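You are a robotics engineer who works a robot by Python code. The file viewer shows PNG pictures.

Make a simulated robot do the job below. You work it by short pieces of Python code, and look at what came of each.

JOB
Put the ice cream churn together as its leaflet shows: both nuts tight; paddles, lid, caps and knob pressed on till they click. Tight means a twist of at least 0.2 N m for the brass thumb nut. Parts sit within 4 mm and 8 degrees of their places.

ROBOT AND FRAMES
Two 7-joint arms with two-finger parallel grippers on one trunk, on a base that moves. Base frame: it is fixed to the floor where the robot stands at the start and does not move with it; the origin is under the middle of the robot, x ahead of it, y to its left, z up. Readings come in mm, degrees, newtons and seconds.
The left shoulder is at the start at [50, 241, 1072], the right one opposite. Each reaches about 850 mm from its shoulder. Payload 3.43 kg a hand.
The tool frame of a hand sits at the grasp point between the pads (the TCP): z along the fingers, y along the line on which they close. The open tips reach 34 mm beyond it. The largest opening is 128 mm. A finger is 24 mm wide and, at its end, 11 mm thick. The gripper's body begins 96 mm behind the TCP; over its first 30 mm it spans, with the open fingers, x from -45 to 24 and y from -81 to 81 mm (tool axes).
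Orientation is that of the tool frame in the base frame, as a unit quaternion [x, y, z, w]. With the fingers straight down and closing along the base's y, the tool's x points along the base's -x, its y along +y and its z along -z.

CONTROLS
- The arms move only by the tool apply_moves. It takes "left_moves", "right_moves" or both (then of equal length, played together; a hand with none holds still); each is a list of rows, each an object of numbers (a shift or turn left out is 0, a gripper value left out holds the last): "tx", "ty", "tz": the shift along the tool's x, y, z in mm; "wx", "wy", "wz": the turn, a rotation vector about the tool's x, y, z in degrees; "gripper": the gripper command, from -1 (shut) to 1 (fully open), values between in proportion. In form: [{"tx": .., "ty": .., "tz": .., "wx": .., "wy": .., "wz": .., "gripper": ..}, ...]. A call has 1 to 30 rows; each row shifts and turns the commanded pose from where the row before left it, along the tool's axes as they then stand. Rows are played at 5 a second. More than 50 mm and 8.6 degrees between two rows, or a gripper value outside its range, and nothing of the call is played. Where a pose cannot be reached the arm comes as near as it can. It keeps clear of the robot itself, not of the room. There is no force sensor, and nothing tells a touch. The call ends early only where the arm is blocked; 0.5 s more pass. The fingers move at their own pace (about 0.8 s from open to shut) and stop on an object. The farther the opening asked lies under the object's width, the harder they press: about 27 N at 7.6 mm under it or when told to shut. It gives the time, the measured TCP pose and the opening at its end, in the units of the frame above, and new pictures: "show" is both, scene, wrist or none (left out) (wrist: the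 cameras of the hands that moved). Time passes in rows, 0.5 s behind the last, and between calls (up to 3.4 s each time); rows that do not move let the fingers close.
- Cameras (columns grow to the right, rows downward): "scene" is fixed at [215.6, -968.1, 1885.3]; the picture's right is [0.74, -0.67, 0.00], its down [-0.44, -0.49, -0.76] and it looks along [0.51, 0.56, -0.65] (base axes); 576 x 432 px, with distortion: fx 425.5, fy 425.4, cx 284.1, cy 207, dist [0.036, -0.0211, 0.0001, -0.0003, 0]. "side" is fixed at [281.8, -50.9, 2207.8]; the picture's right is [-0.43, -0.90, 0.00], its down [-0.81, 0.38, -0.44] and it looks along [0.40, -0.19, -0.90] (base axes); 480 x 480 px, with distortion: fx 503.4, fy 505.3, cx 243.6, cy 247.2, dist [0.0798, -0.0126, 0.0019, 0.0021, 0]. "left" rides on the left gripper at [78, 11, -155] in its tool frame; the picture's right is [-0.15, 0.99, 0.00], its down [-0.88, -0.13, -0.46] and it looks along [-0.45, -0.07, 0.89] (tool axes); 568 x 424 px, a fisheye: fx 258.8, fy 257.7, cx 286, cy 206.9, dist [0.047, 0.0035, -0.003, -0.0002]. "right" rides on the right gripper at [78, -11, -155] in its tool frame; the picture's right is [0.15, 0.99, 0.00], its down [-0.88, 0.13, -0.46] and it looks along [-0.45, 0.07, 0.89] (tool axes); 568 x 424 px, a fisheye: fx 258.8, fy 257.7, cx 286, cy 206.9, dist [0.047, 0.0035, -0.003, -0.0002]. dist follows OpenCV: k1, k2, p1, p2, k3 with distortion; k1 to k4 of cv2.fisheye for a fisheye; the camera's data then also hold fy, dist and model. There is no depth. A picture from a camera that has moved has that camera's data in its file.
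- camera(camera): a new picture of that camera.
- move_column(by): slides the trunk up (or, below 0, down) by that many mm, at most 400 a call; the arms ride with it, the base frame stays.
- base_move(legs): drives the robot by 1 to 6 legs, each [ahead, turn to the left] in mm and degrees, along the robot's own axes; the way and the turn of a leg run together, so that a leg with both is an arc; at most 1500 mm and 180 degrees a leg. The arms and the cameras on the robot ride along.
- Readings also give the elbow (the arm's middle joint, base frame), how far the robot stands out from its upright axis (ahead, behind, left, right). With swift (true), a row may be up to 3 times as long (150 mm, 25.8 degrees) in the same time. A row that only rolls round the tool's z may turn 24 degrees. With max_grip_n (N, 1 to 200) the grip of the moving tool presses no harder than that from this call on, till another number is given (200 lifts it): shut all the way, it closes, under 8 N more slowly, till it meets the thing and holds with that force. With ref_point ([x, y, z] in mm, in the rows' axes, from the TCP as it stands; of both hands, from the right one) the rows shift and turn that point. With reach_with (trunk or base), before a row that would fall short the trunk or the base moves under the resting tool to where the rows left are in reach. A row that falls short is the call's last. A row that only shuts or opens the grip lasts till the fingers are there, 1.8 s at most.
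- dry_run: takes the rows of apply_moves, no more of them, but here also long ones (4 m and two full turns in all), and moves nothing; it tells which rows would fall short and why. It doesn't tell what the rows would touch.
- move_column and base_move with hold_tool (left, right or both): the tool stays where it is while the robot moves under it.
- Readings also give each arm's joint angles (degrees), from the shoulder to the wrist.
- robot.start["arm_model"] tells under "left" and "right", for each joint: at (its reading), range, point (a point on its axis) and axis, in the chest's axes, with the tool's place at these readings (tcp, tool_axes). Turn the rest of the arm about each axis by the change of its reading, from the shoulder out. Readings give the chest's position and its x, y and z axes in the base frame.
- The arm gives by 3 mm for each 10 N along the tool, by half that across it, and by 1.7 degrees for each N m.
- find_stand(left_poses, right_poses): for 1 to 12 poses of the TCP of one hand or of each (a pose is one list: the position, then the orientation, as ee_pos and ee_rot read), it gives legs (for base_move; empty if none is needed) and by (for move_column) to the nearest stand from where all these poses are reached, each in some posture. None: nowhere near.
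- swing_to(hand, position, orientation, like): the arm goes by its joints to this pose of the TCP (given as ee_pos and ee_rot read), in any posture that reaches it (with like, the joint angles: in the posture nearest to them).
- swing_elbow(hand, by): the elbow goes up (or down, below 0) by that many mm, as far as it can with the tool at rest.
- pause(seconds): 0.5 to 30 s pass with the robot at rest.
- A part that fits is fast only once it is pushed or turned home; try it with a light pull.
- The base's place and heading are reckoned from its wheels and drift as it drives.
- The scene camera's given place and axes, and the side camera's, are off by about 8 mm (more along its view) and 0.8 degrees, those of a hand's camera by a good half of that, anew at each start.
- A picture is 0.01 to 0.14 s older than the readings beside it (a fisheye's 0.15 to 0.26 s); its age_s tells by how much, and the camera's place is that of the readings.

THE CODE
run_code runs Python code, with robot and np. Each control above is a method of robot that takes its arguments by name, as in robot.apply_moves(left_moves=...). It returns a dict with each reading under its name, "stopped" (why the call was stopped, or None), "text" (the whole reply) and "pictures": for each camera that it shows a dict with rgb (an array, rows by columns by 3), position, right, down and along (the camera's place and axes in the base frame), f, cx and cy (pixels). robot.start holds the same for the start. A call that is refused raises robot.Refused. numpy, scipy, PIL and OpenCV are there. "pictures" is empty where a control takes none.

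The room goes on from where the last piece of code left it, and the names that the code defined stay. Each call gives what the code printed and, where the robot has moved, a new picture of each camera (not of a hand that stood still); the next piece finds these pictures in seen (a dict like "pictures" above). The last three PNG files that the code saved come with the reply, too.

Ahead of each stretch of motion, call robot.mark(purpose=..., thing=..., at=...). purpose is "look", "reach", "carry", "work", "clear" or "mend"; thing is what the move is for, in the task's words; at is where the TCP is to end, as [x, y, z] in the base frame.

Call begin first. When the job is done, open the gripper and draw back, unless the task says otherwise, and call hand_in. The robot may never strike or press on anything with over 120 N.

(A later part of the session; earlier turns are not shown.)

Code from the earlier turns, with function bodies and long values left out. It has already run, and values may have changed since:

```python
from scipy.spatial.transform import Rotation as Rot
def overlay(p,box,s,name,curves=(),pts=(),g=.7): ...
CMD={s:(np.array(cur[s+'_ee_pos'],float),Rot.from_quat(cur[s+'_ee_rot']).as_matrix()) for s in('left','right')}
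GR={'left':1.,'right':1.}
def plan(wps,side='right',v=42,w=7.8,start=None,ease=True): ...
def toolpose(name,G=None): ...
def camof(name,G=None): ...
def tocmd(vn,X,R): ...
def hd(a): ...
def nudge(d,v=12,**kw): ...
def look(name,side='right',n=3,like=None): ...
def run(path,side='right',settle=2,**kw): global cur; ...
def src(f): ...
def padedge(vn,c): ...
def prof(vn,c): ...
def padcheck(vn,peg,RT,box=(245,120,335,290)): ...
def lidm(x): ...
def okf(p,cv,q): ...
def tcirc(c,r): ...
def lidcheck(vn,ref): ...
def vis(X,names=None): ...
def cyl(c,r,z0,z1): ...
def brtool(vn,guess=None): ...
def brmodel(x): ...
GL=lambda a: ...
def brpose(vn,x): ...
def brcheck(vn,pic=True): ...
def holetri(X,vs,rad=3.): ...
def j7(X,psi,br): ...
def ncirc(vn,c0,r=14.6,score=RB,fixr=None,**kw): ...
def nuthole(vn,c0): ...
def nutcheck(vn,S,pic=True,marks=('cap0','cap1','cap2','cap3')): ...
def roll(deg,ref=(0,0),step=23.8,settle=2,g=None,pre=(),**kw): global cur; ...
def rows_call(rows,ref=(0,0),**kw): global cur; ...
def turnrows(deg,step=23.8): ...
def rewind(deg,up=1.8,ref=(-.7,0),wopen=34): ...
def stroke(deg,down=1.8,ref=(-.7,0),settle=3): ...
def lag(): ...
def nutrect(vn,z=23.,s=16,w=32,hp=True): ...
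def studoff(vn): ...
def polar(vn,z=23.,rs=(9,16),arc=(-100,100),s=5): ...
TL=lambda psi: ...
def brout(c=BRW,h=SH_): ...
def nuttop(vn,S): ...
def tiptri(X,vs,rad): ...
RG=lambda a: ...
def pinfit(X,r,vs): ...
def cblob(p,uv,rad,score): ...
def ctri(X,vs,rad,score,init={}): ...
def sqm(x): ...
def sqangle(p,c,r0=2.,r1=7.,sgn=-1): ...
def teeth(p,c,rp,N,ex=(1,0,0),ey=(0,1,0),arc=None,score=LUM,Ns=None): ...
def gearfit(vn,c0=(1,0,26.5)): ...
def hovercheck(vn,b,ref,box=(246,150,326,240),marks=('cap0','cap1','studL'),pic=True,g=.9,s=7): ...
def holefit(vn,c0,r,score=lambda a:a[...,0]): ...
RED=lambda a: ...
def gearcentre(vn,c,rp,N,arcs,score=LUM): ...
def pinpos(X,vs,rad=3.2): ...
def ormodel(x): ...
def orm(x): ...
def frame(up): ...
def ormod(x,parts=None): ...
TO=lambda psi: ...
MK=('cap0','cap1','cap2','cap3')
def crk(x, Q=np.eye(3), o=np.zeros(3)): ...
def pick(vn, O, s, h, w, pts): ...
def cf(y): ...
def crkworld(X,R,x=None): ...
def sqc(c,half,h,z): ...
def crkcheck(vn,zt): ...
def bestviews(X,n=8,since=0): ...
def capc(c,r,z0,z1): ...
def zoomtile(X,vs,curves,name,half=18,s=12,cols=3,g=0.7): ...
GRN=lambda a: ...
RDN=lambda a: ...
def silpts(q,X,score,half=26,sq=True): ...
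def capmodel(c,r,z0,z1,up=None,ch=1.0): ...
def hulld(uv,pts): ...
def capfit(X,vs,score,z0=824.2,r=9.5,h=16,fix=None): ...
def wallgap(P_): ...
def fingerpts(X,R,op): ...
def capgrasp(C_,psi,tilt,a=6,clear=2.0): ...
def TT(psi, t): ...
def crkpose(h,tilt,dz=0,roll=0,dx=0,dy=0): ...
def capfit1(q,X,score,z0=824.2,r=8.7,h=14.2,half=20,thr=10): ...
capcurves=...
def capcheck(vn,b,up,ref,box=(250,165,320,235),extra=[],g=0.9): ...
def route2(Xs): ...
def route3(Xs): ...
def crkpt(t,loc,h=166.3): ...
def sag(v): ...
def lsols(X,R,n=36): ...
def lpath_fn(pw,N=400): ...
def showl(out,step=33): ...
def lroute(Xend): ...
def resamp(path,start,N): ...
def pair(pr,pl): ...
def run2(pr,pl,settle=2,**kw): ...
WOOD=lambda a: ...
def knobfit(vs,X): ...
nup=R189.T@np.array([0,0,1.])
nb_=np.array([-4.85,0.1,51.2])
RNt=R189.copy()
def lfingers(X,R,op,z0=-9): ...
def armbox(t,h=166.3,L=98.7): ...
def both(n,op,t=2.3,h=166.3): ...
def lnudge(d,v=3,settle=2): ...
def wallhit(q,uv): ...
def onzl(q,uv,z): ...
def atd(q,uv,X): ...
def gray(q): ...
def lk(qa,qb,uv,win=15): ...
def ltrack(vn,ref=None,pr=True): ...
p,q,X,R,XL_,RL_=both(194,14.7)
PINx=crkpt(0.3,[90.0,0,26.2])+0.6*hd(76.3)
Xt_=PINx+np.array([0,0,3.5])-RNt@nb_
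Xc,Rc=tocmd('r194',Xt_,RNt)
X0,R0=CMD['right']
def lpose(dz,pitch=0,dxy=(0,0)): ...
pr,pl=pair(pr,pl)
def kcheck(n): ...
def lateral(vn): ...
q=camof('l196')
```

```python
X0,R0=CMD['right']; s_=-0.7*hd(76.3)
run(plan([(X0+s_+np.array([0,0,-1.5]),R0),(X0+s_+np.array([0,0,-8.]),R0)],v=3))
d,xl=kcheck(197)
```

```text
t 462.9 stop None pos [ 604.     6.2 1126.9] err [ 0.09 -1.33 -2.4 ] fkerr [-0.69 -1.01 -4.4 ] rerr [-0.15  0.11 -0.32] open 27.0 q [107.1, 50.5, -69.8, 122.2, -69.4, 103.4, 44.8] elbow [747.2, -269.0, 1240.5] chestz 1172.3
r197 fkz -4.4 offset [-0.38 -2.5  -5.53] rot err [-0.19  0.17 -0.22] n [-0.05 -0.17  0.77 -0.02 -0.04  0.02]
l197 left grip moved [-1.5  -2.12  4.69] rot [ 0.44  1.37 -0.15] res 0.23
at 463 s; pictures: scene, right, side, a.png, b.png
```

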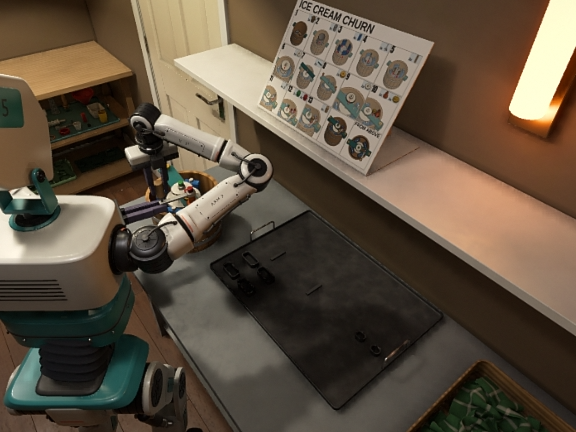

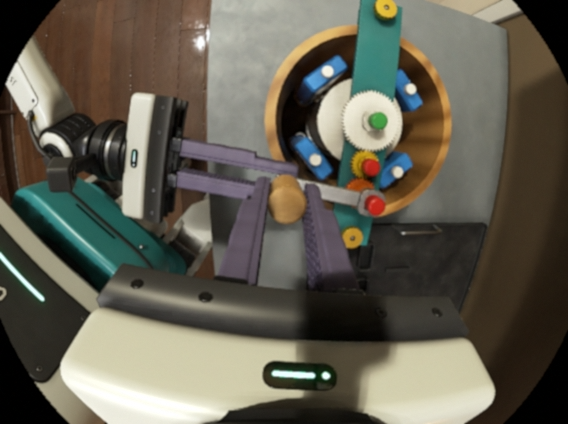

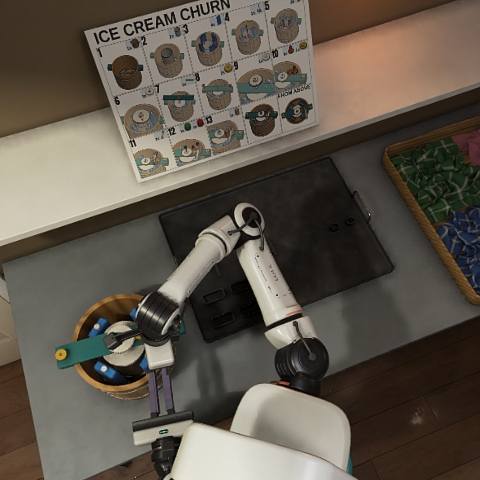

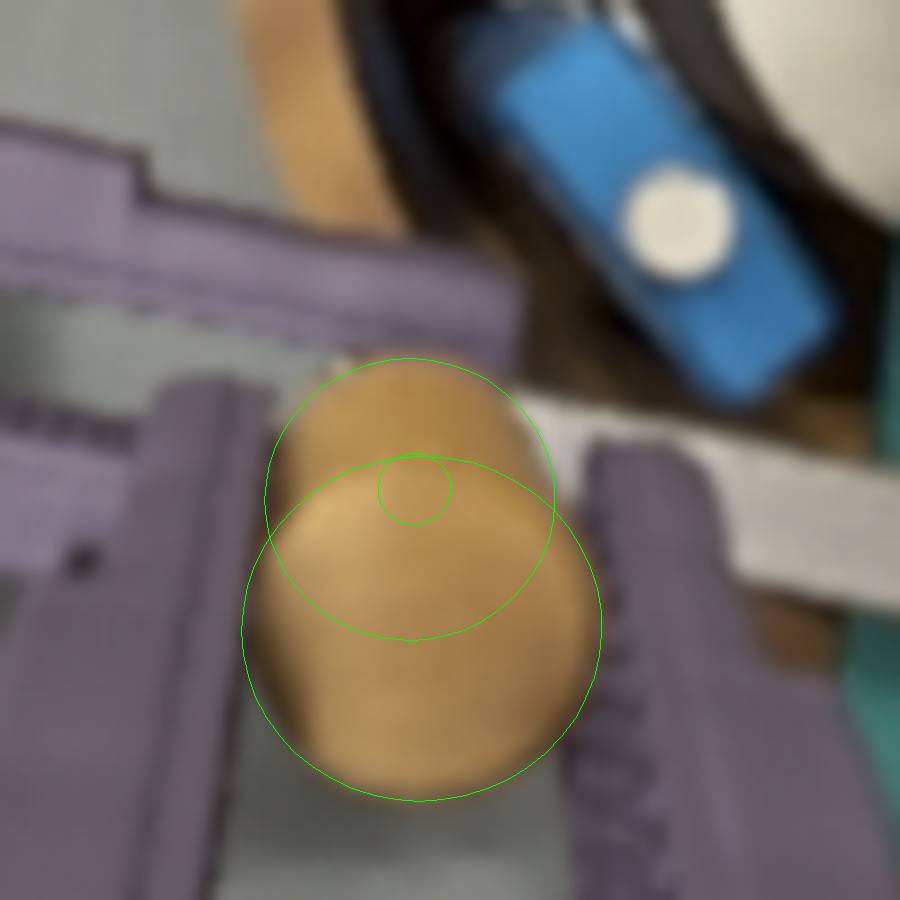

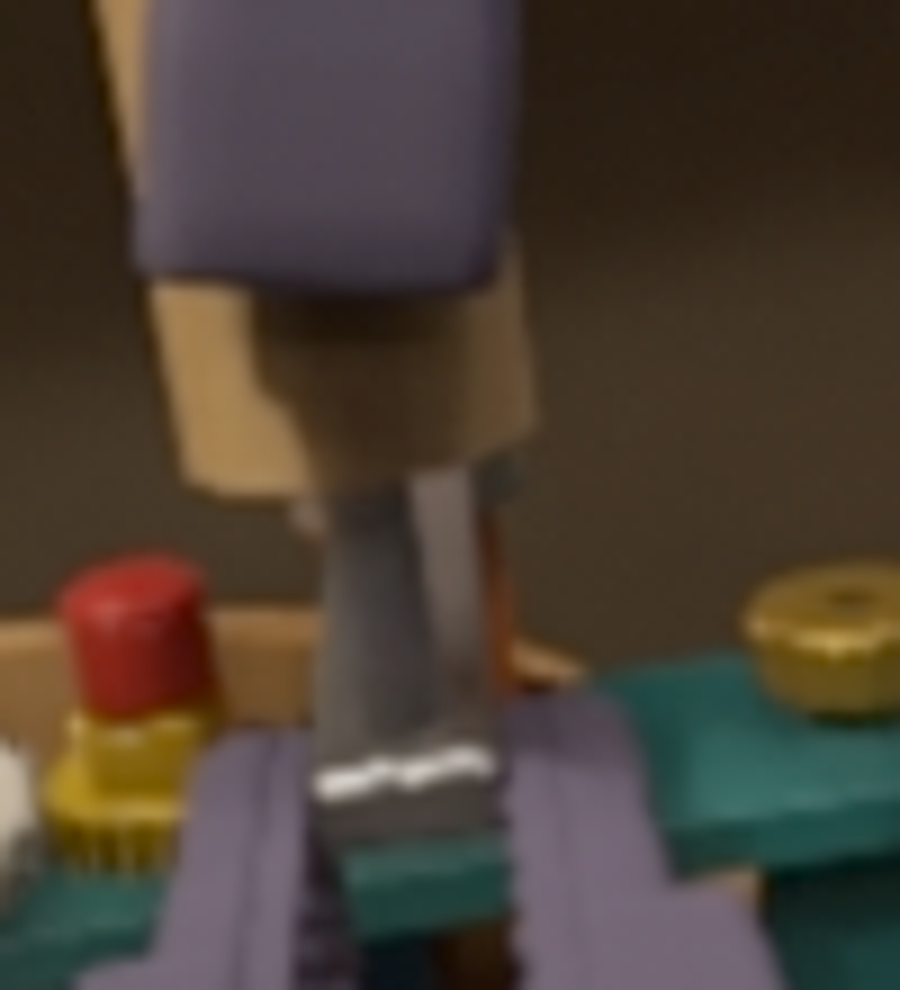

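```python
nudge(0.3*hd(76.3)+np.array([0,0,-19.5]),v=6)
d,xl=kcheck(198)
```

```text
t 464.3 stop None pos [ 604.6    5.8 1108.1] err [ 0.62 -2.02 -1.7 ] fkerr [-0.01 -1.71  0.21] rerr [-0.07  0.19 -0.31] open 27.0 q [106.8, 51.8, -72.2, 124.0, -70.7, 101.0, 44.5] elbow [752.9, -275.0, 1236.7] chestz 1168.5
r198 fkz 0.2 offset [  0.18  -2.68 -23.71] rot err [-0.01  0.26 -0.18] n [-0.26 -0.04 -0.59 -0.04  0.05  0.04]
l198 left grip moved [-0.88 -2.41  4.63] rot [ 0.53  1.39 -0.11] res 0.21
at 464 s; pictures: scene, right, left, side, a.png, b.png
```

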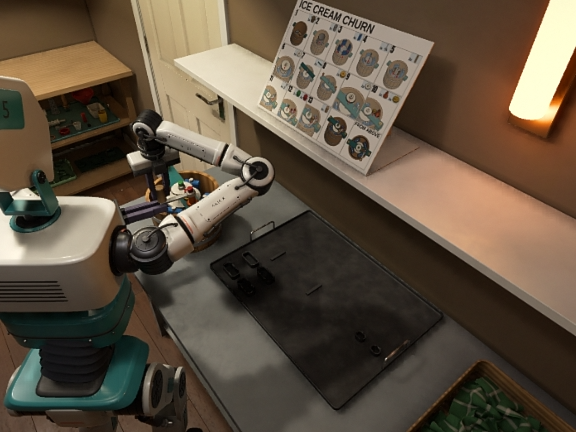

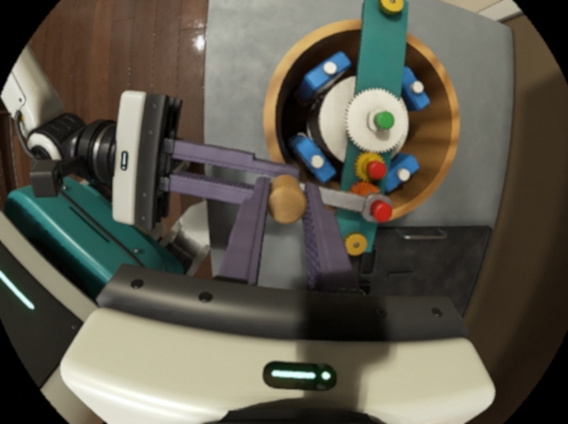

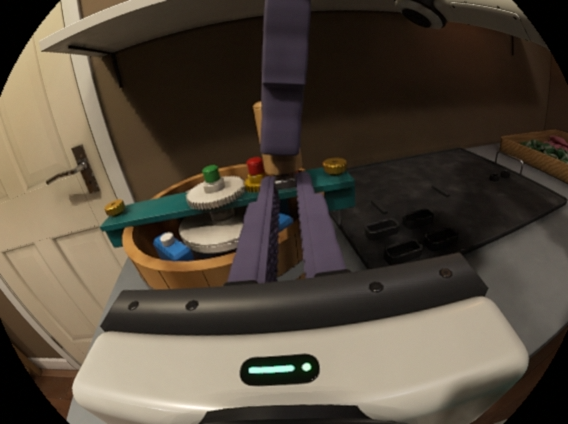

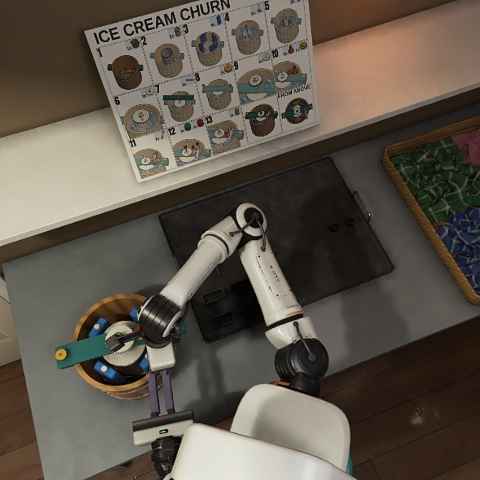

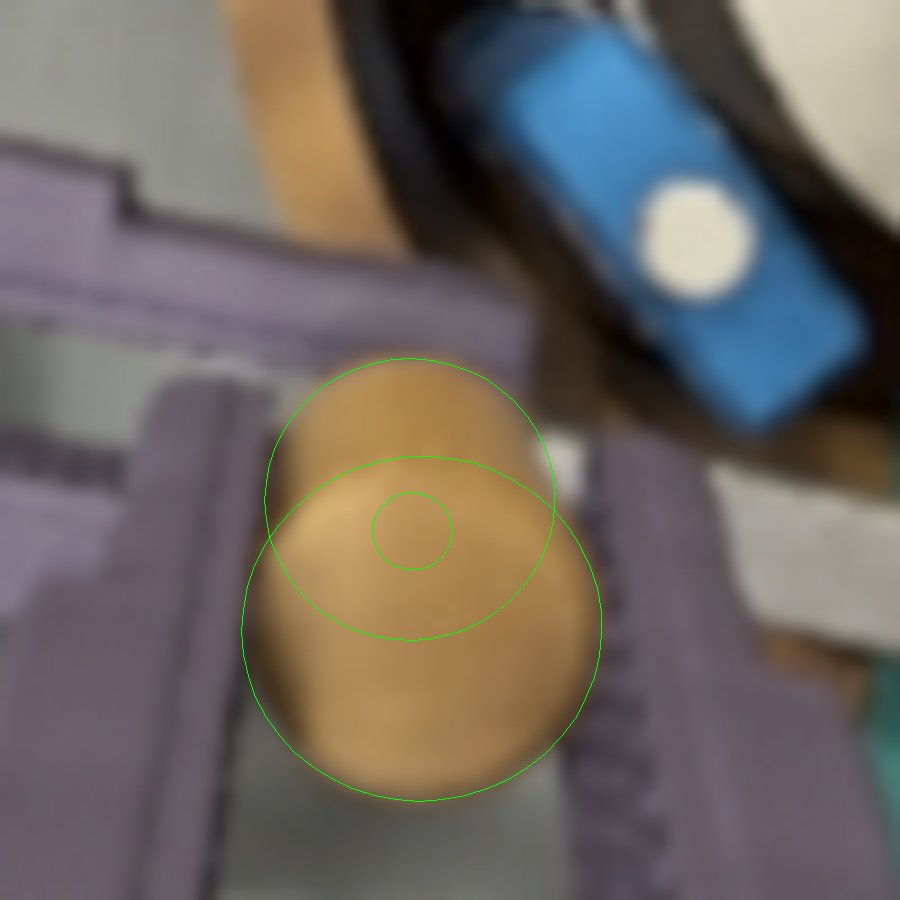

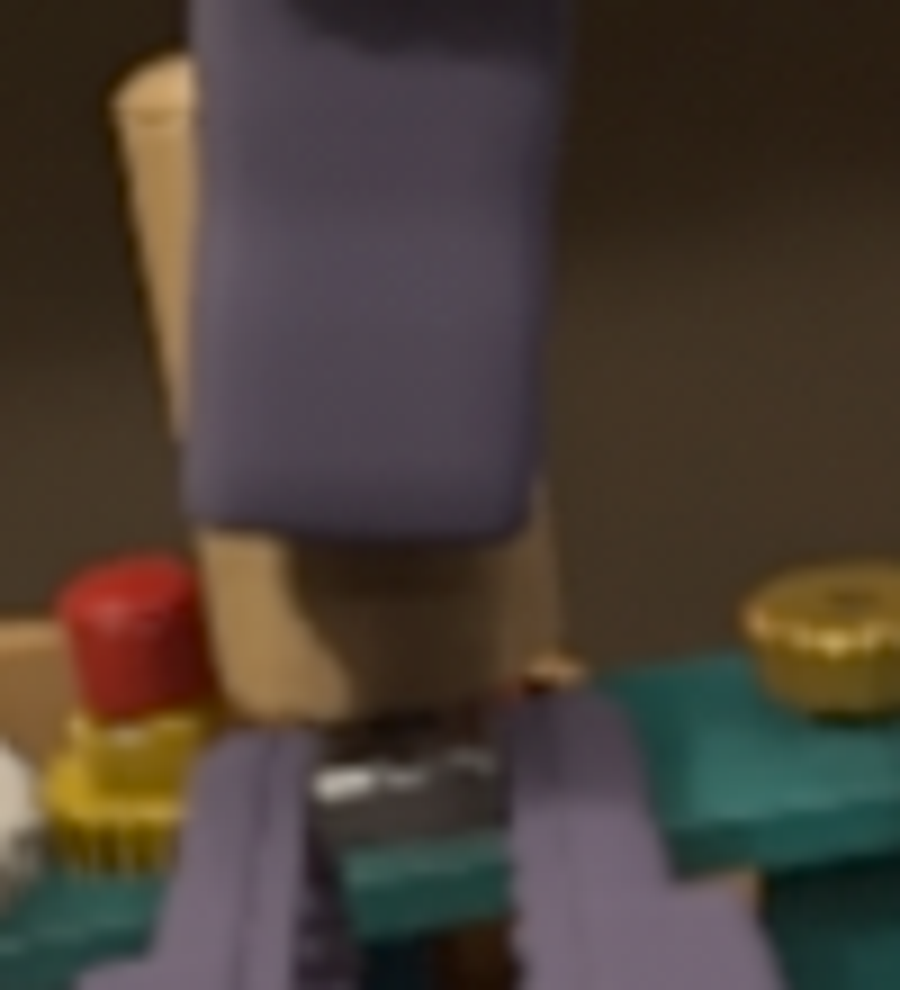

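```python
def edge1(a,x0,x1,y0,y1,sgn):
    col=a[y0:y1,x0:x1].mean(1); g=sgn*np.diff(col); k=int(np.argmax(g[1:-1]))+1
    return y0+k+0.5+0.5*(g[k-1]-g[k+1])/(g[k-1]-2*g[k]+g[k+1])
def kgap(vn):
    a=np.asarray(camof(vn)['rgb'],float)
    top=edge1(WOOD(a),257,260,97,122,1); bot=edge1(WOOD(a),271,276,168,190,-1)
    arm=edge1(a[...,1]-a[...,0],281,290,183,195,1)
    print(vn,'knob top edge',round(top,2),'bottom edge',round(bot,2),'arm underside',round(arm,2))
kgap('l198')
robot.mark(purpose='work',thing='knob',at=[float(v) for v in CMD['right'][0]+np.array([0,0,-7.])])
nudge([0,0.2,-7],v=3)
d,xl=kcheck(199); kgap('l199')
```

```text
l198 knob top edge 101.42 bottom edge 174.88 arm underside 188.51
t 465.4 stop None pos [ 604.1    6.  1101.9] err [ 0.12 -2.02 -0.9 ] fkerr [ 0.21 -1.66  1.66] rerr [-0.01 -0.07 -0.24] open 27.0 q [106.2, 52.1, -72.5, 124.8, -71.6, 100.4, 44.6] elbow [749.4, -275.8, 1231.8] chestz 1168.5
r199 fkz 1.7 offset [  0.46  -2.55 -29.64] rot err [ 0.02  0.03 -0.15] n [-0.1  -0.14 -1.02 -0.05  0.07  0.03]
l199 left grip moved [-0.78 -2.04  4.16] rot [ 0.51  1.41 -0.14] res 0.17
l199 knob top edge 109.35 bottom edge 180.78 arm underside 188.5
at 465 s; pictures: scene, right, side, a.png, b.png
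```

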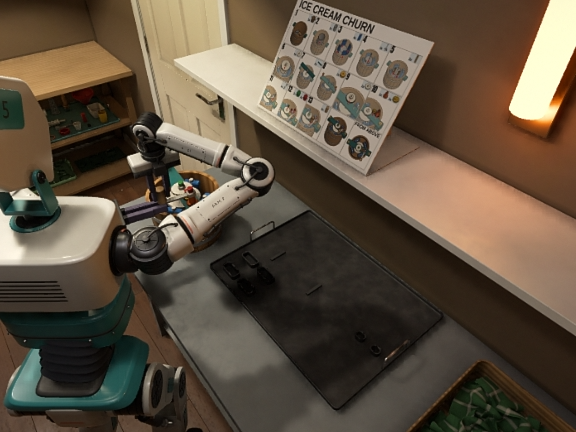

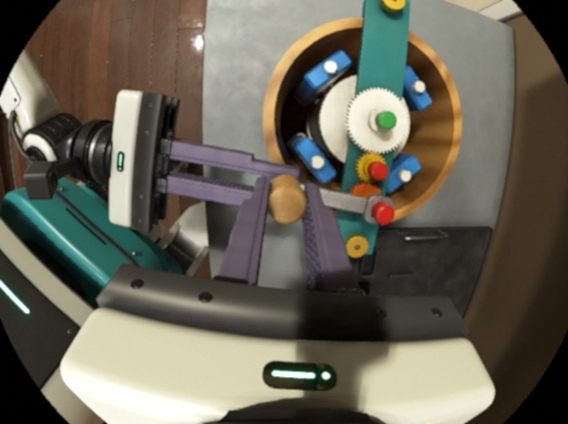

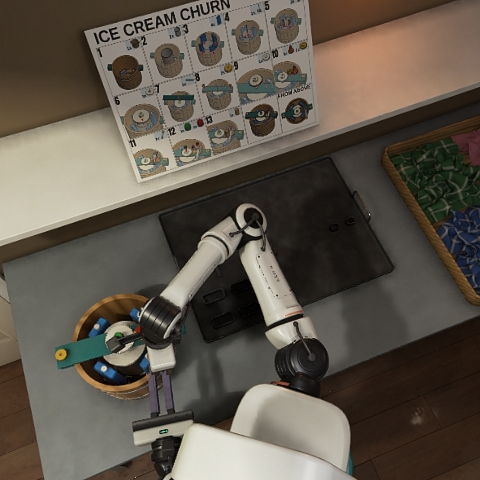

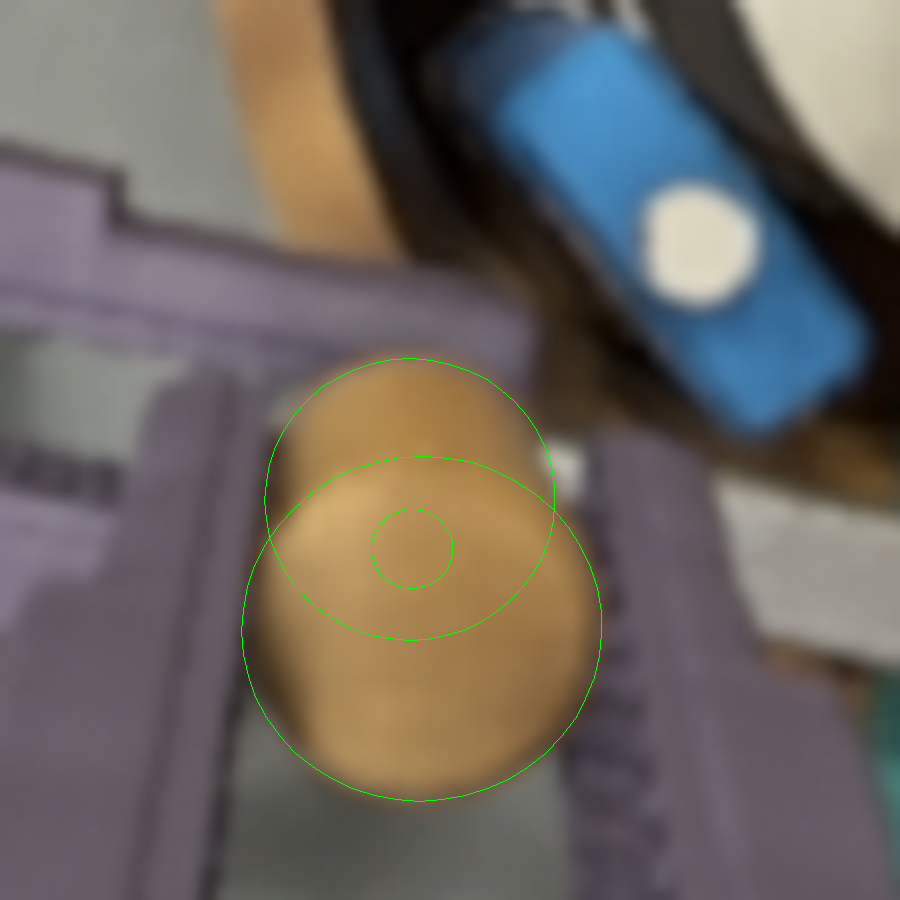

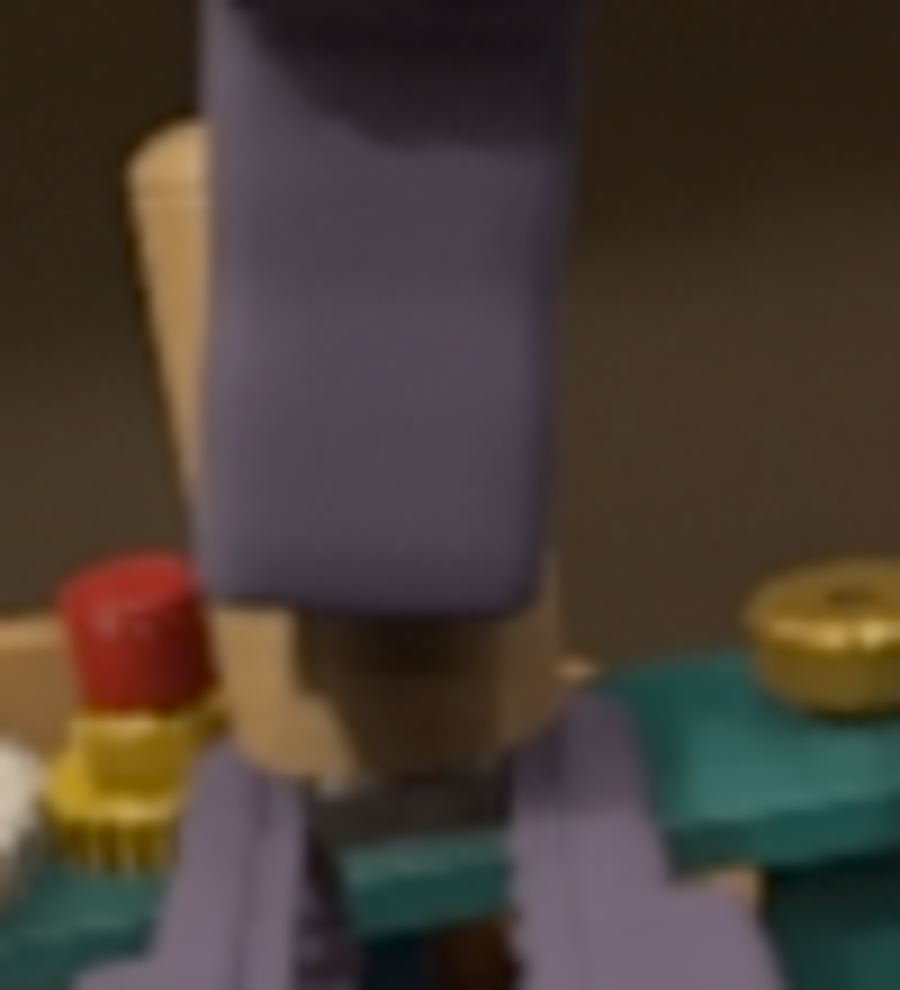

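```python
def press2(dr,dl,n=2,lat=0.08):
    X0,R0=CMD['right']; XL0,RL0=CMD['left']
    pr=[(X0+(np.array([0,0,dr])-lat*dr*hd(80))*(i+1)/n,R0,GR['right']) for i in range(n)]
    pl=[(XL0+np.array([0,0,dl])*(i+1)/n,RL0,GR['left']) for i in range(n)]
    return run2(pr,pl)
press2(-3.6,1.3)
d,xl=kcheck(200); kgap('l200')
```

```text
t 466.3 stop None pos [ 604.     6.3 1101.8] err [-0.03 -2.    2.6 ] fkerr [ 0.09 -1.39  4.88] rerr [-0.1  -0.14 -0.25] open 27.0 q [106.1, 51.9, -72.5, 124.7, -71.7, 100.5, 44.7] elbow [751.7, -275.1, 1230.4] chestz 1168.5
t 466.3 stop None pos [ 582.1   17.5 1037.4] err [ 0.67 -0.38 -2.34] fkerr [ 0.57  0.11 -0.47] rerr [-0.21  0.19 -0.02] open 14.7 q [87.8, 17.0, -116.8, 130.0, -31.5, -56.6, -67.5] elbow [233.8, 332.5, 1145.4] chestz 1168.5
r200 fkz 4.9 offset [  0.38  -2.15 -29.61] rot err [-0.13 -0.06 -0.21] n [-0.32 -0.34 -0.77 -0.06  0.08  0.05]
l200 left grip moved [-0.81 -1.66  4.02] rot [ 0.34  1.22 -0.19] res 0.22
l200 knob top edge 109.33 bottom edge 180.74 arm underside 188.44
at 466 s; pictures: scene, left, side, a.png, b.png
```

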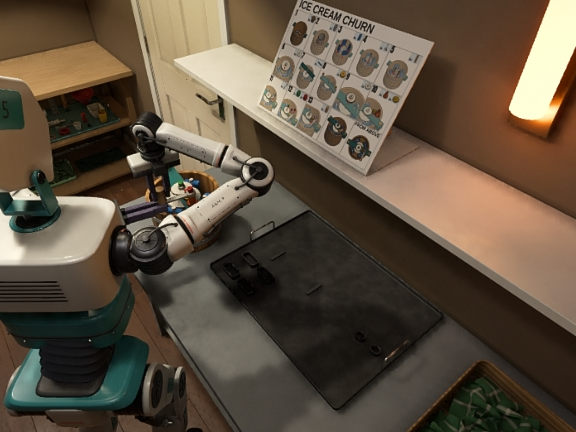

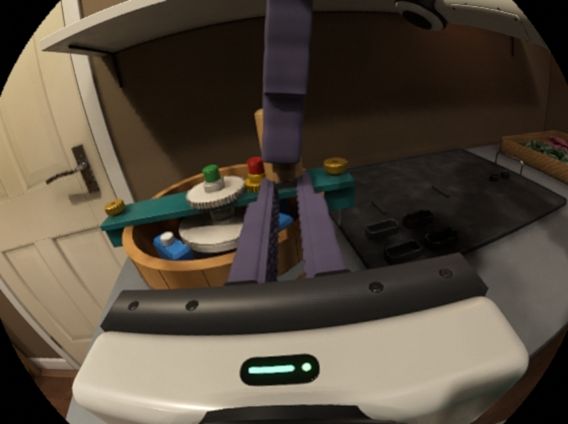

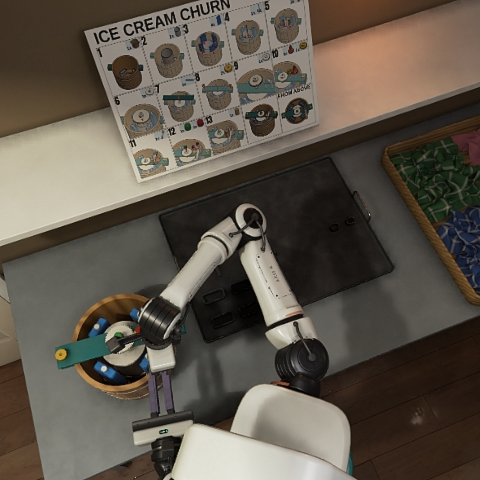

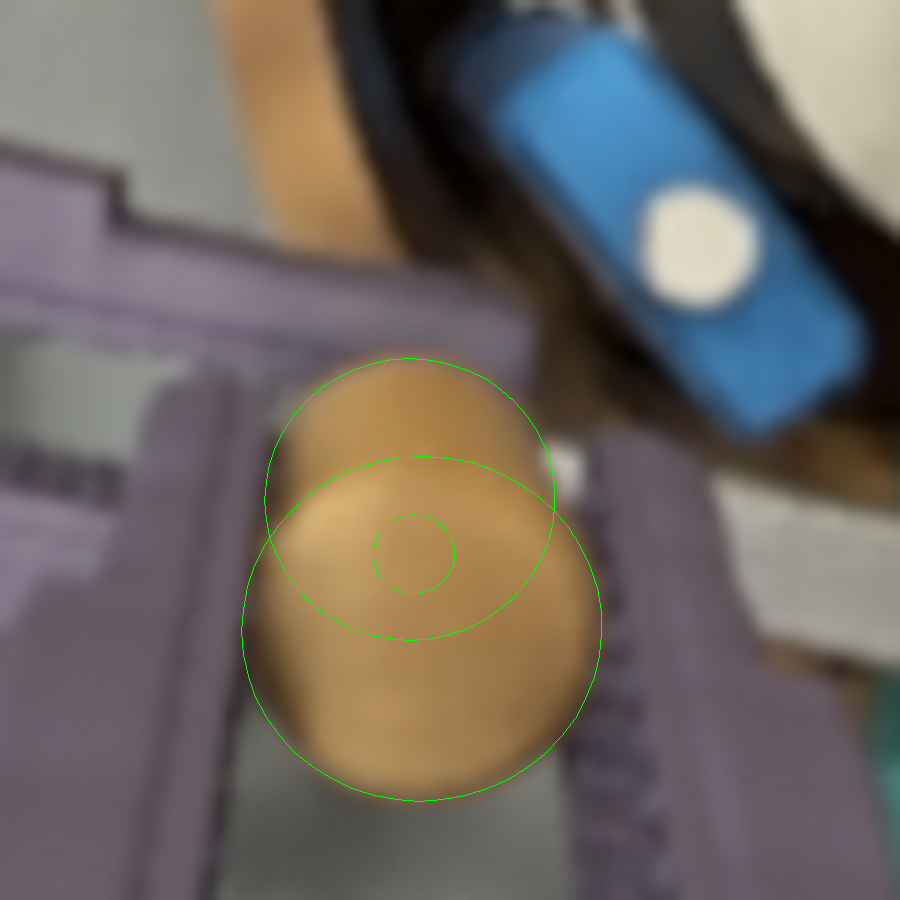

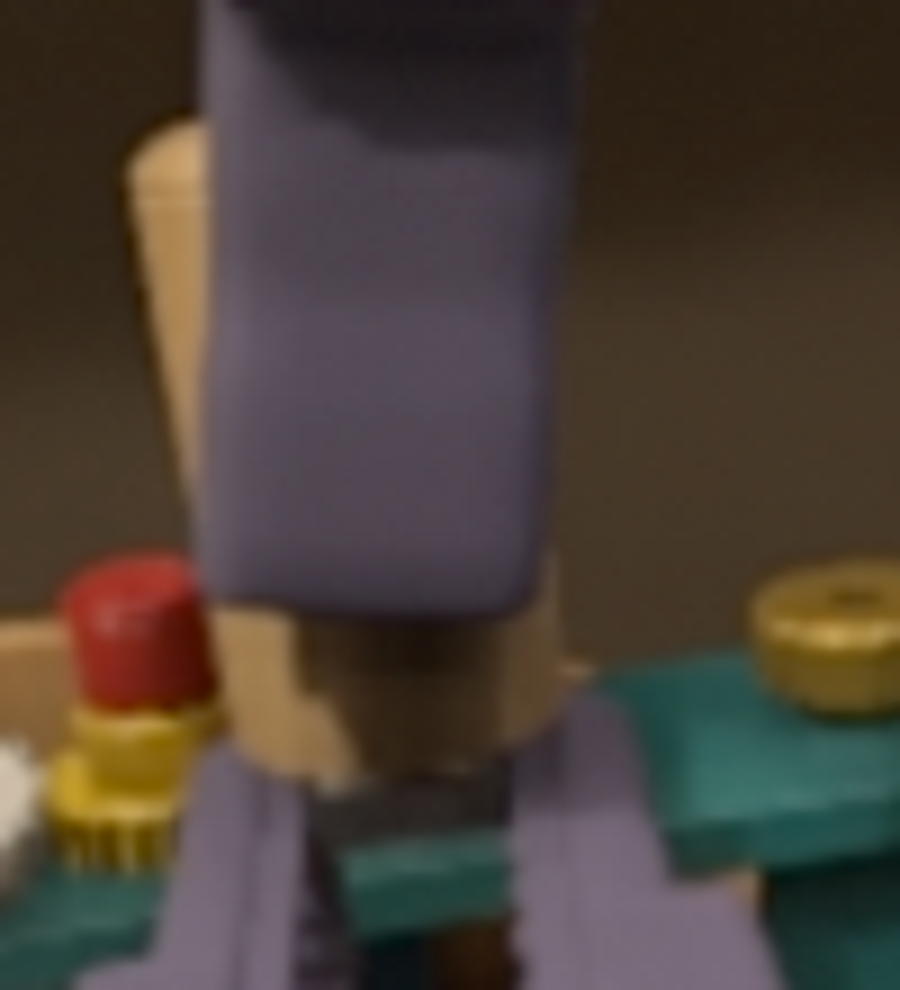

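```python
press2(-3.0,1.2)
d,xl=kcheck(201); kgap('l201')
```

```text
t 467.2 stop None pos [ 603.9    6.5 1101.5] err [-0.17 -2.04  5.3 ] fkerr [ 0.19 -1.66  7.27] rerr [-0.03 -0.23 -0.26] open 27.0 q [106.0, 52.0, -72.5, 124.8, -71.8, 100.4, 44.8] elbow [751.7, -275.1, 1230.4] chestz 1168.5
t 467.2 stop None pos [ 582.1   17.8 1037.5] err [ 0.67 -0.08 -3.44] fkerr [ 0.79  0.46 -1.53] rerr [-0.17  0.6  -0.19] open 14.7 q [88.1, 17.0, -116.7, 130.1, -30.8, -56.5, -67.7] elbow [232.3, 325.9, 1149.2] chestz 1168.5
r201 fkz 7.3 offset [  0.46  -2.11 -29.95] rot err [ 0.04 -0.11 -0.2 ] n [-0.26 -0.26 -0.73 -0.06  0.06  0.02]
l201 left grip moved [-0.86 -1.8   3.88] rot [ 0.44  1.52 -0.11] res 0.21
l201 knob top edge 109.53 bottom edge 181.08 arm underside 188.34
at 467 s; pictures: scene, side, a.png, b.png
```

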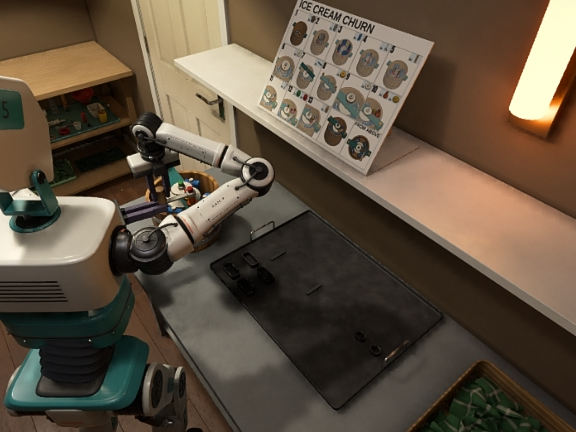

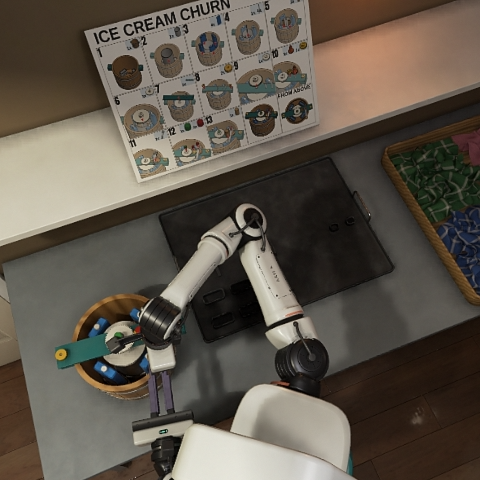

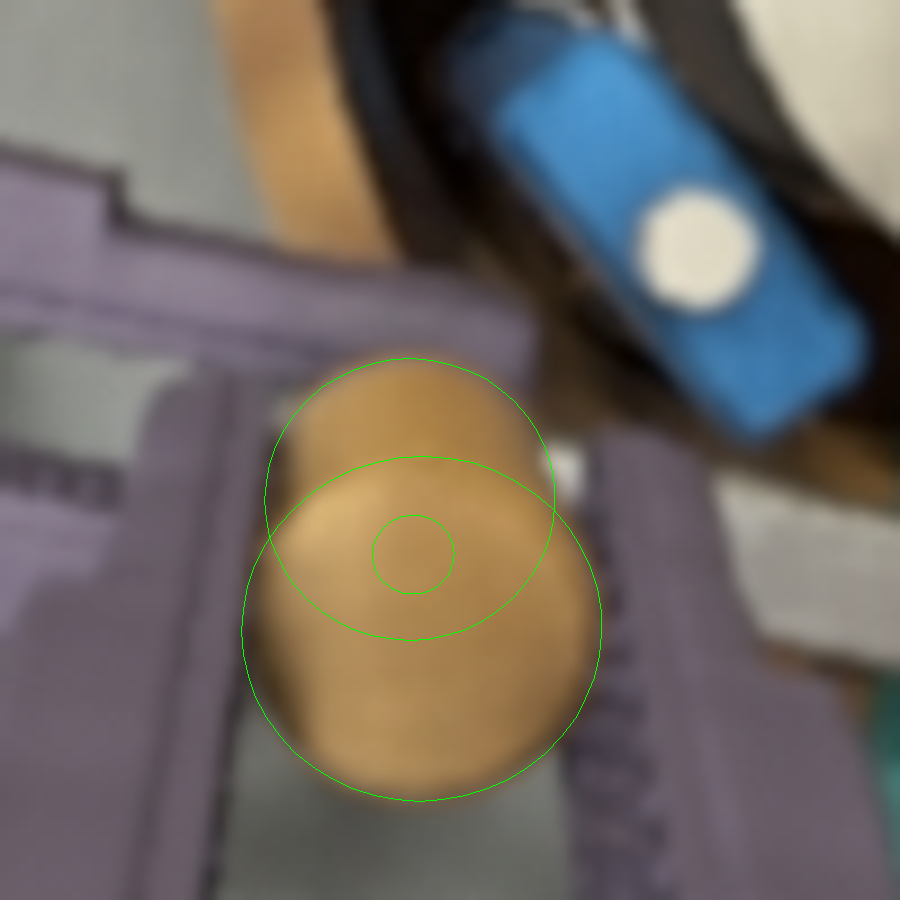

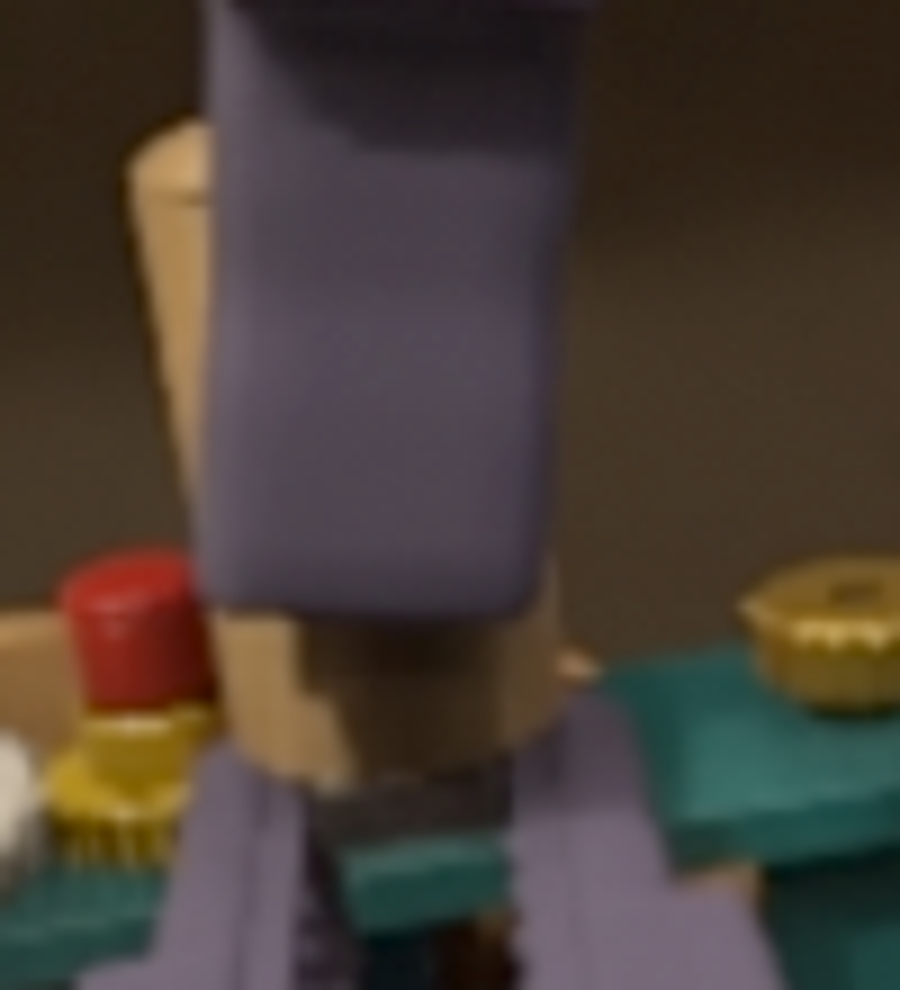

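```python
press2(-1.9,0.8)
d,xl=kcheck(202); kgap('l202')
```

```text
t 468.1 stop None pos [ 603.3    7.1 1100.3] err [-0.8  -1.59  6.  ] fkerr [-0.12 -1.35  9.55] rerr [ 0.23 -0.16 -0.34] open 27.0 q [106.0, 52.0, -72.4, 124.9, -71.9, 100.3, 44.8] elbow [751.1, -274.9, 1232.1] chestz 1168.5
t 468.1 stop None pos [ 582.1   18.  1037.7] err [ 0.67  0.12 -4.04] fkerr [ 0.64  0.56 -2.11] rerr [ 0.01  0.74 -0.2 ] open 14.7 q [88.3, 17.0, -116.7, 130.2, -30.5, -56.5, -67.8] elbow [232.0, 328.6, 1154.8] chestz 1168.5
r202 fkz 9.6 offset [  0.51  -1.76 -29.94] rot err [ 0.17 -0.1  -0.2 ] n [-0.28 -0.29 -0.4  -0.04  0.04  0.  ]
l202 left grip moved [-0.76 -1.52  4.4 ] rot [ 0.52  1.83 -0.11] res 0.33
l202 knob top edge 109.55 bottom edge 181.04 arm underside 188.46
at 468 s; pictures: scene, left, side, a.png, b.png
```

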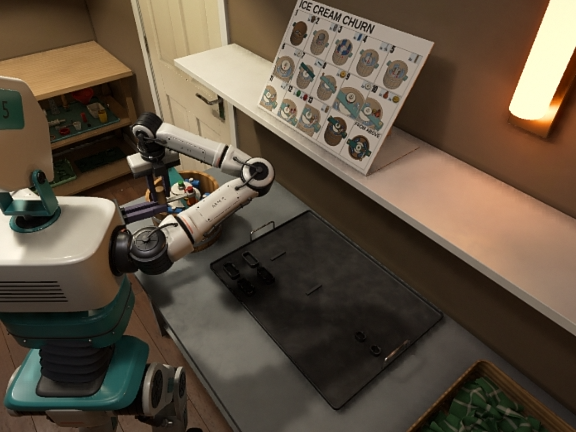

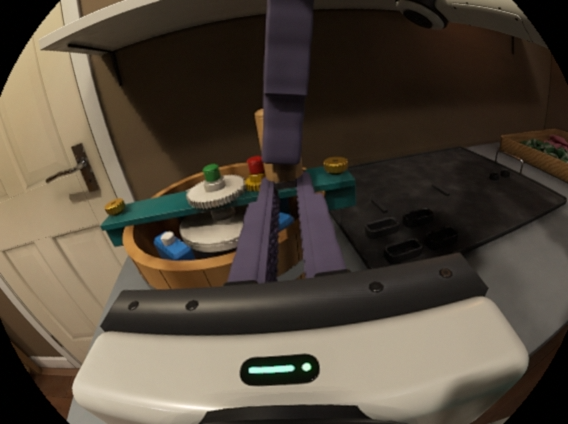

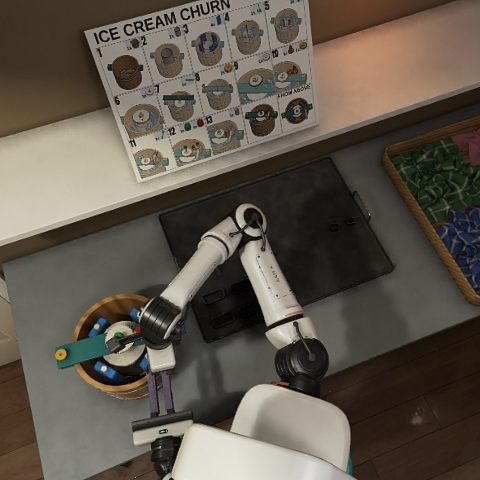

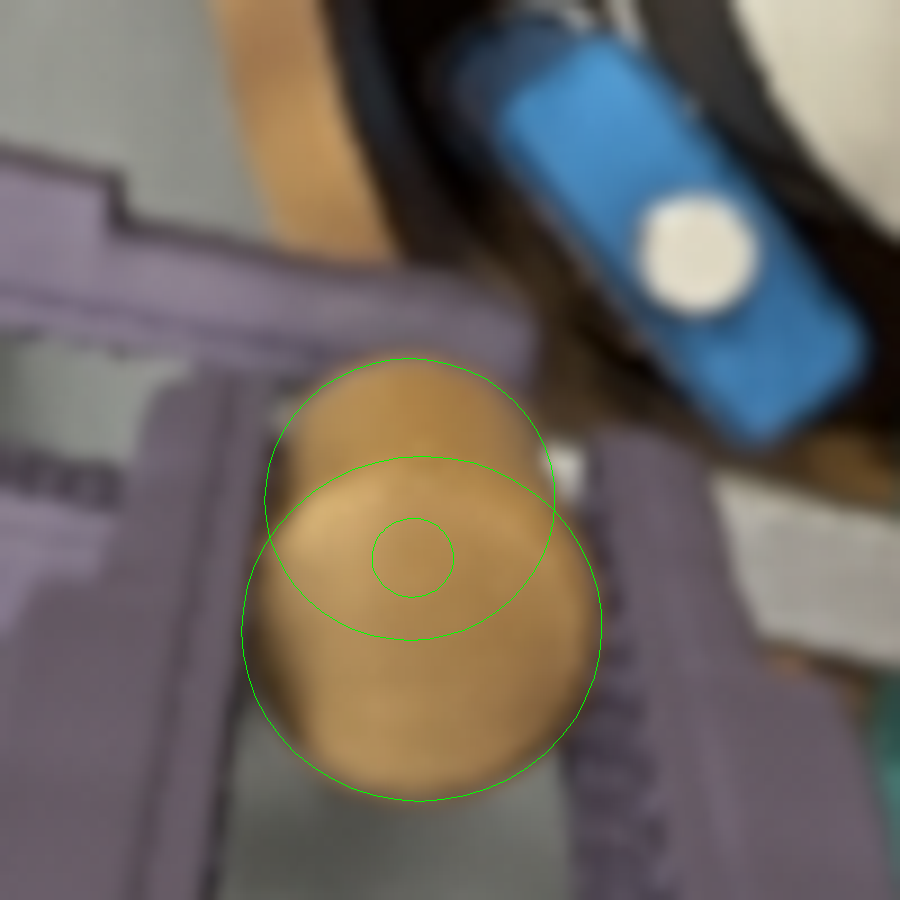

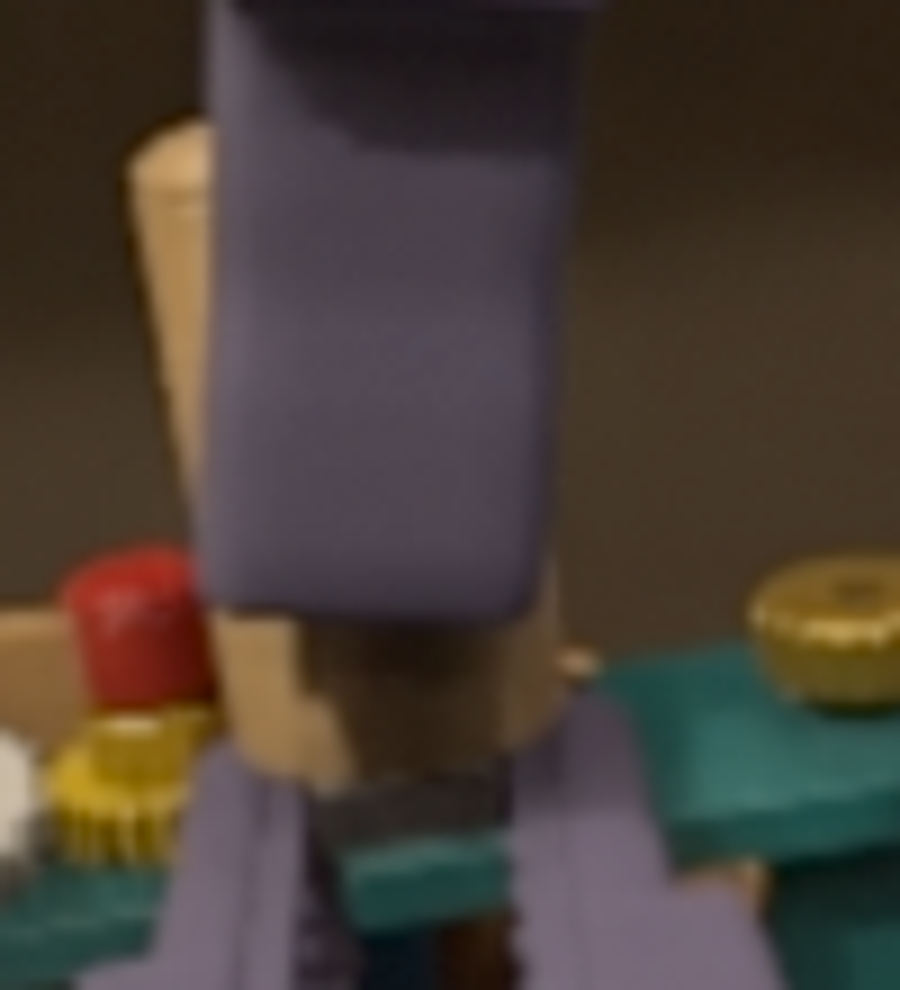

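```python
press2(11.4,-4.0,n=4,lat=0.05)
d,xl=kcheck(203); kgap('l203')
```

```text
t 469.4 stop None pos [ 604.5    7.  1103.9] err [ 0.5  -1.13 -1.8 ] fkerr [ 0.53 -1.75  0.42] rerr [ 0.07  0.   -0.24] open 27.0 q [106.2, 52.0, -72.2, 124.6, -71.5, 100.7, 44.7] elbow [749.2, -275.2, 1229.8] chestz 1168.4
t 469.4 stop None pos [ 581.7   18.3 1039.6] err [0.27 0.42 1.86] fkerr [ 0.1  -0.81  3.58] rerr [-0.12  0.35 -0.11] open 14.7 q [88.2, 17.0, -116.6, 130.3, -30.9, -56.5, -67.8] elbow [232.0, 328.6, 1154.8] chestz 1168.4
r203 fkz 0.4 offset [  0.89  -2.25 -27.9 ] rot err [ 0.02  0.02 -0.18] n [-0.38 -0.14 -0.93 -0.05  0.06  0.02]
l203 left grip moved [-0.58 -2.02  6.42] rot [ 0.45  1.49 -0.2 ] res 0.17
l203 knob top edge 109.65 bottom edge 181.1 arm underside 189.02
at 469 s; pictures: scene, side, a.png, b.png
```

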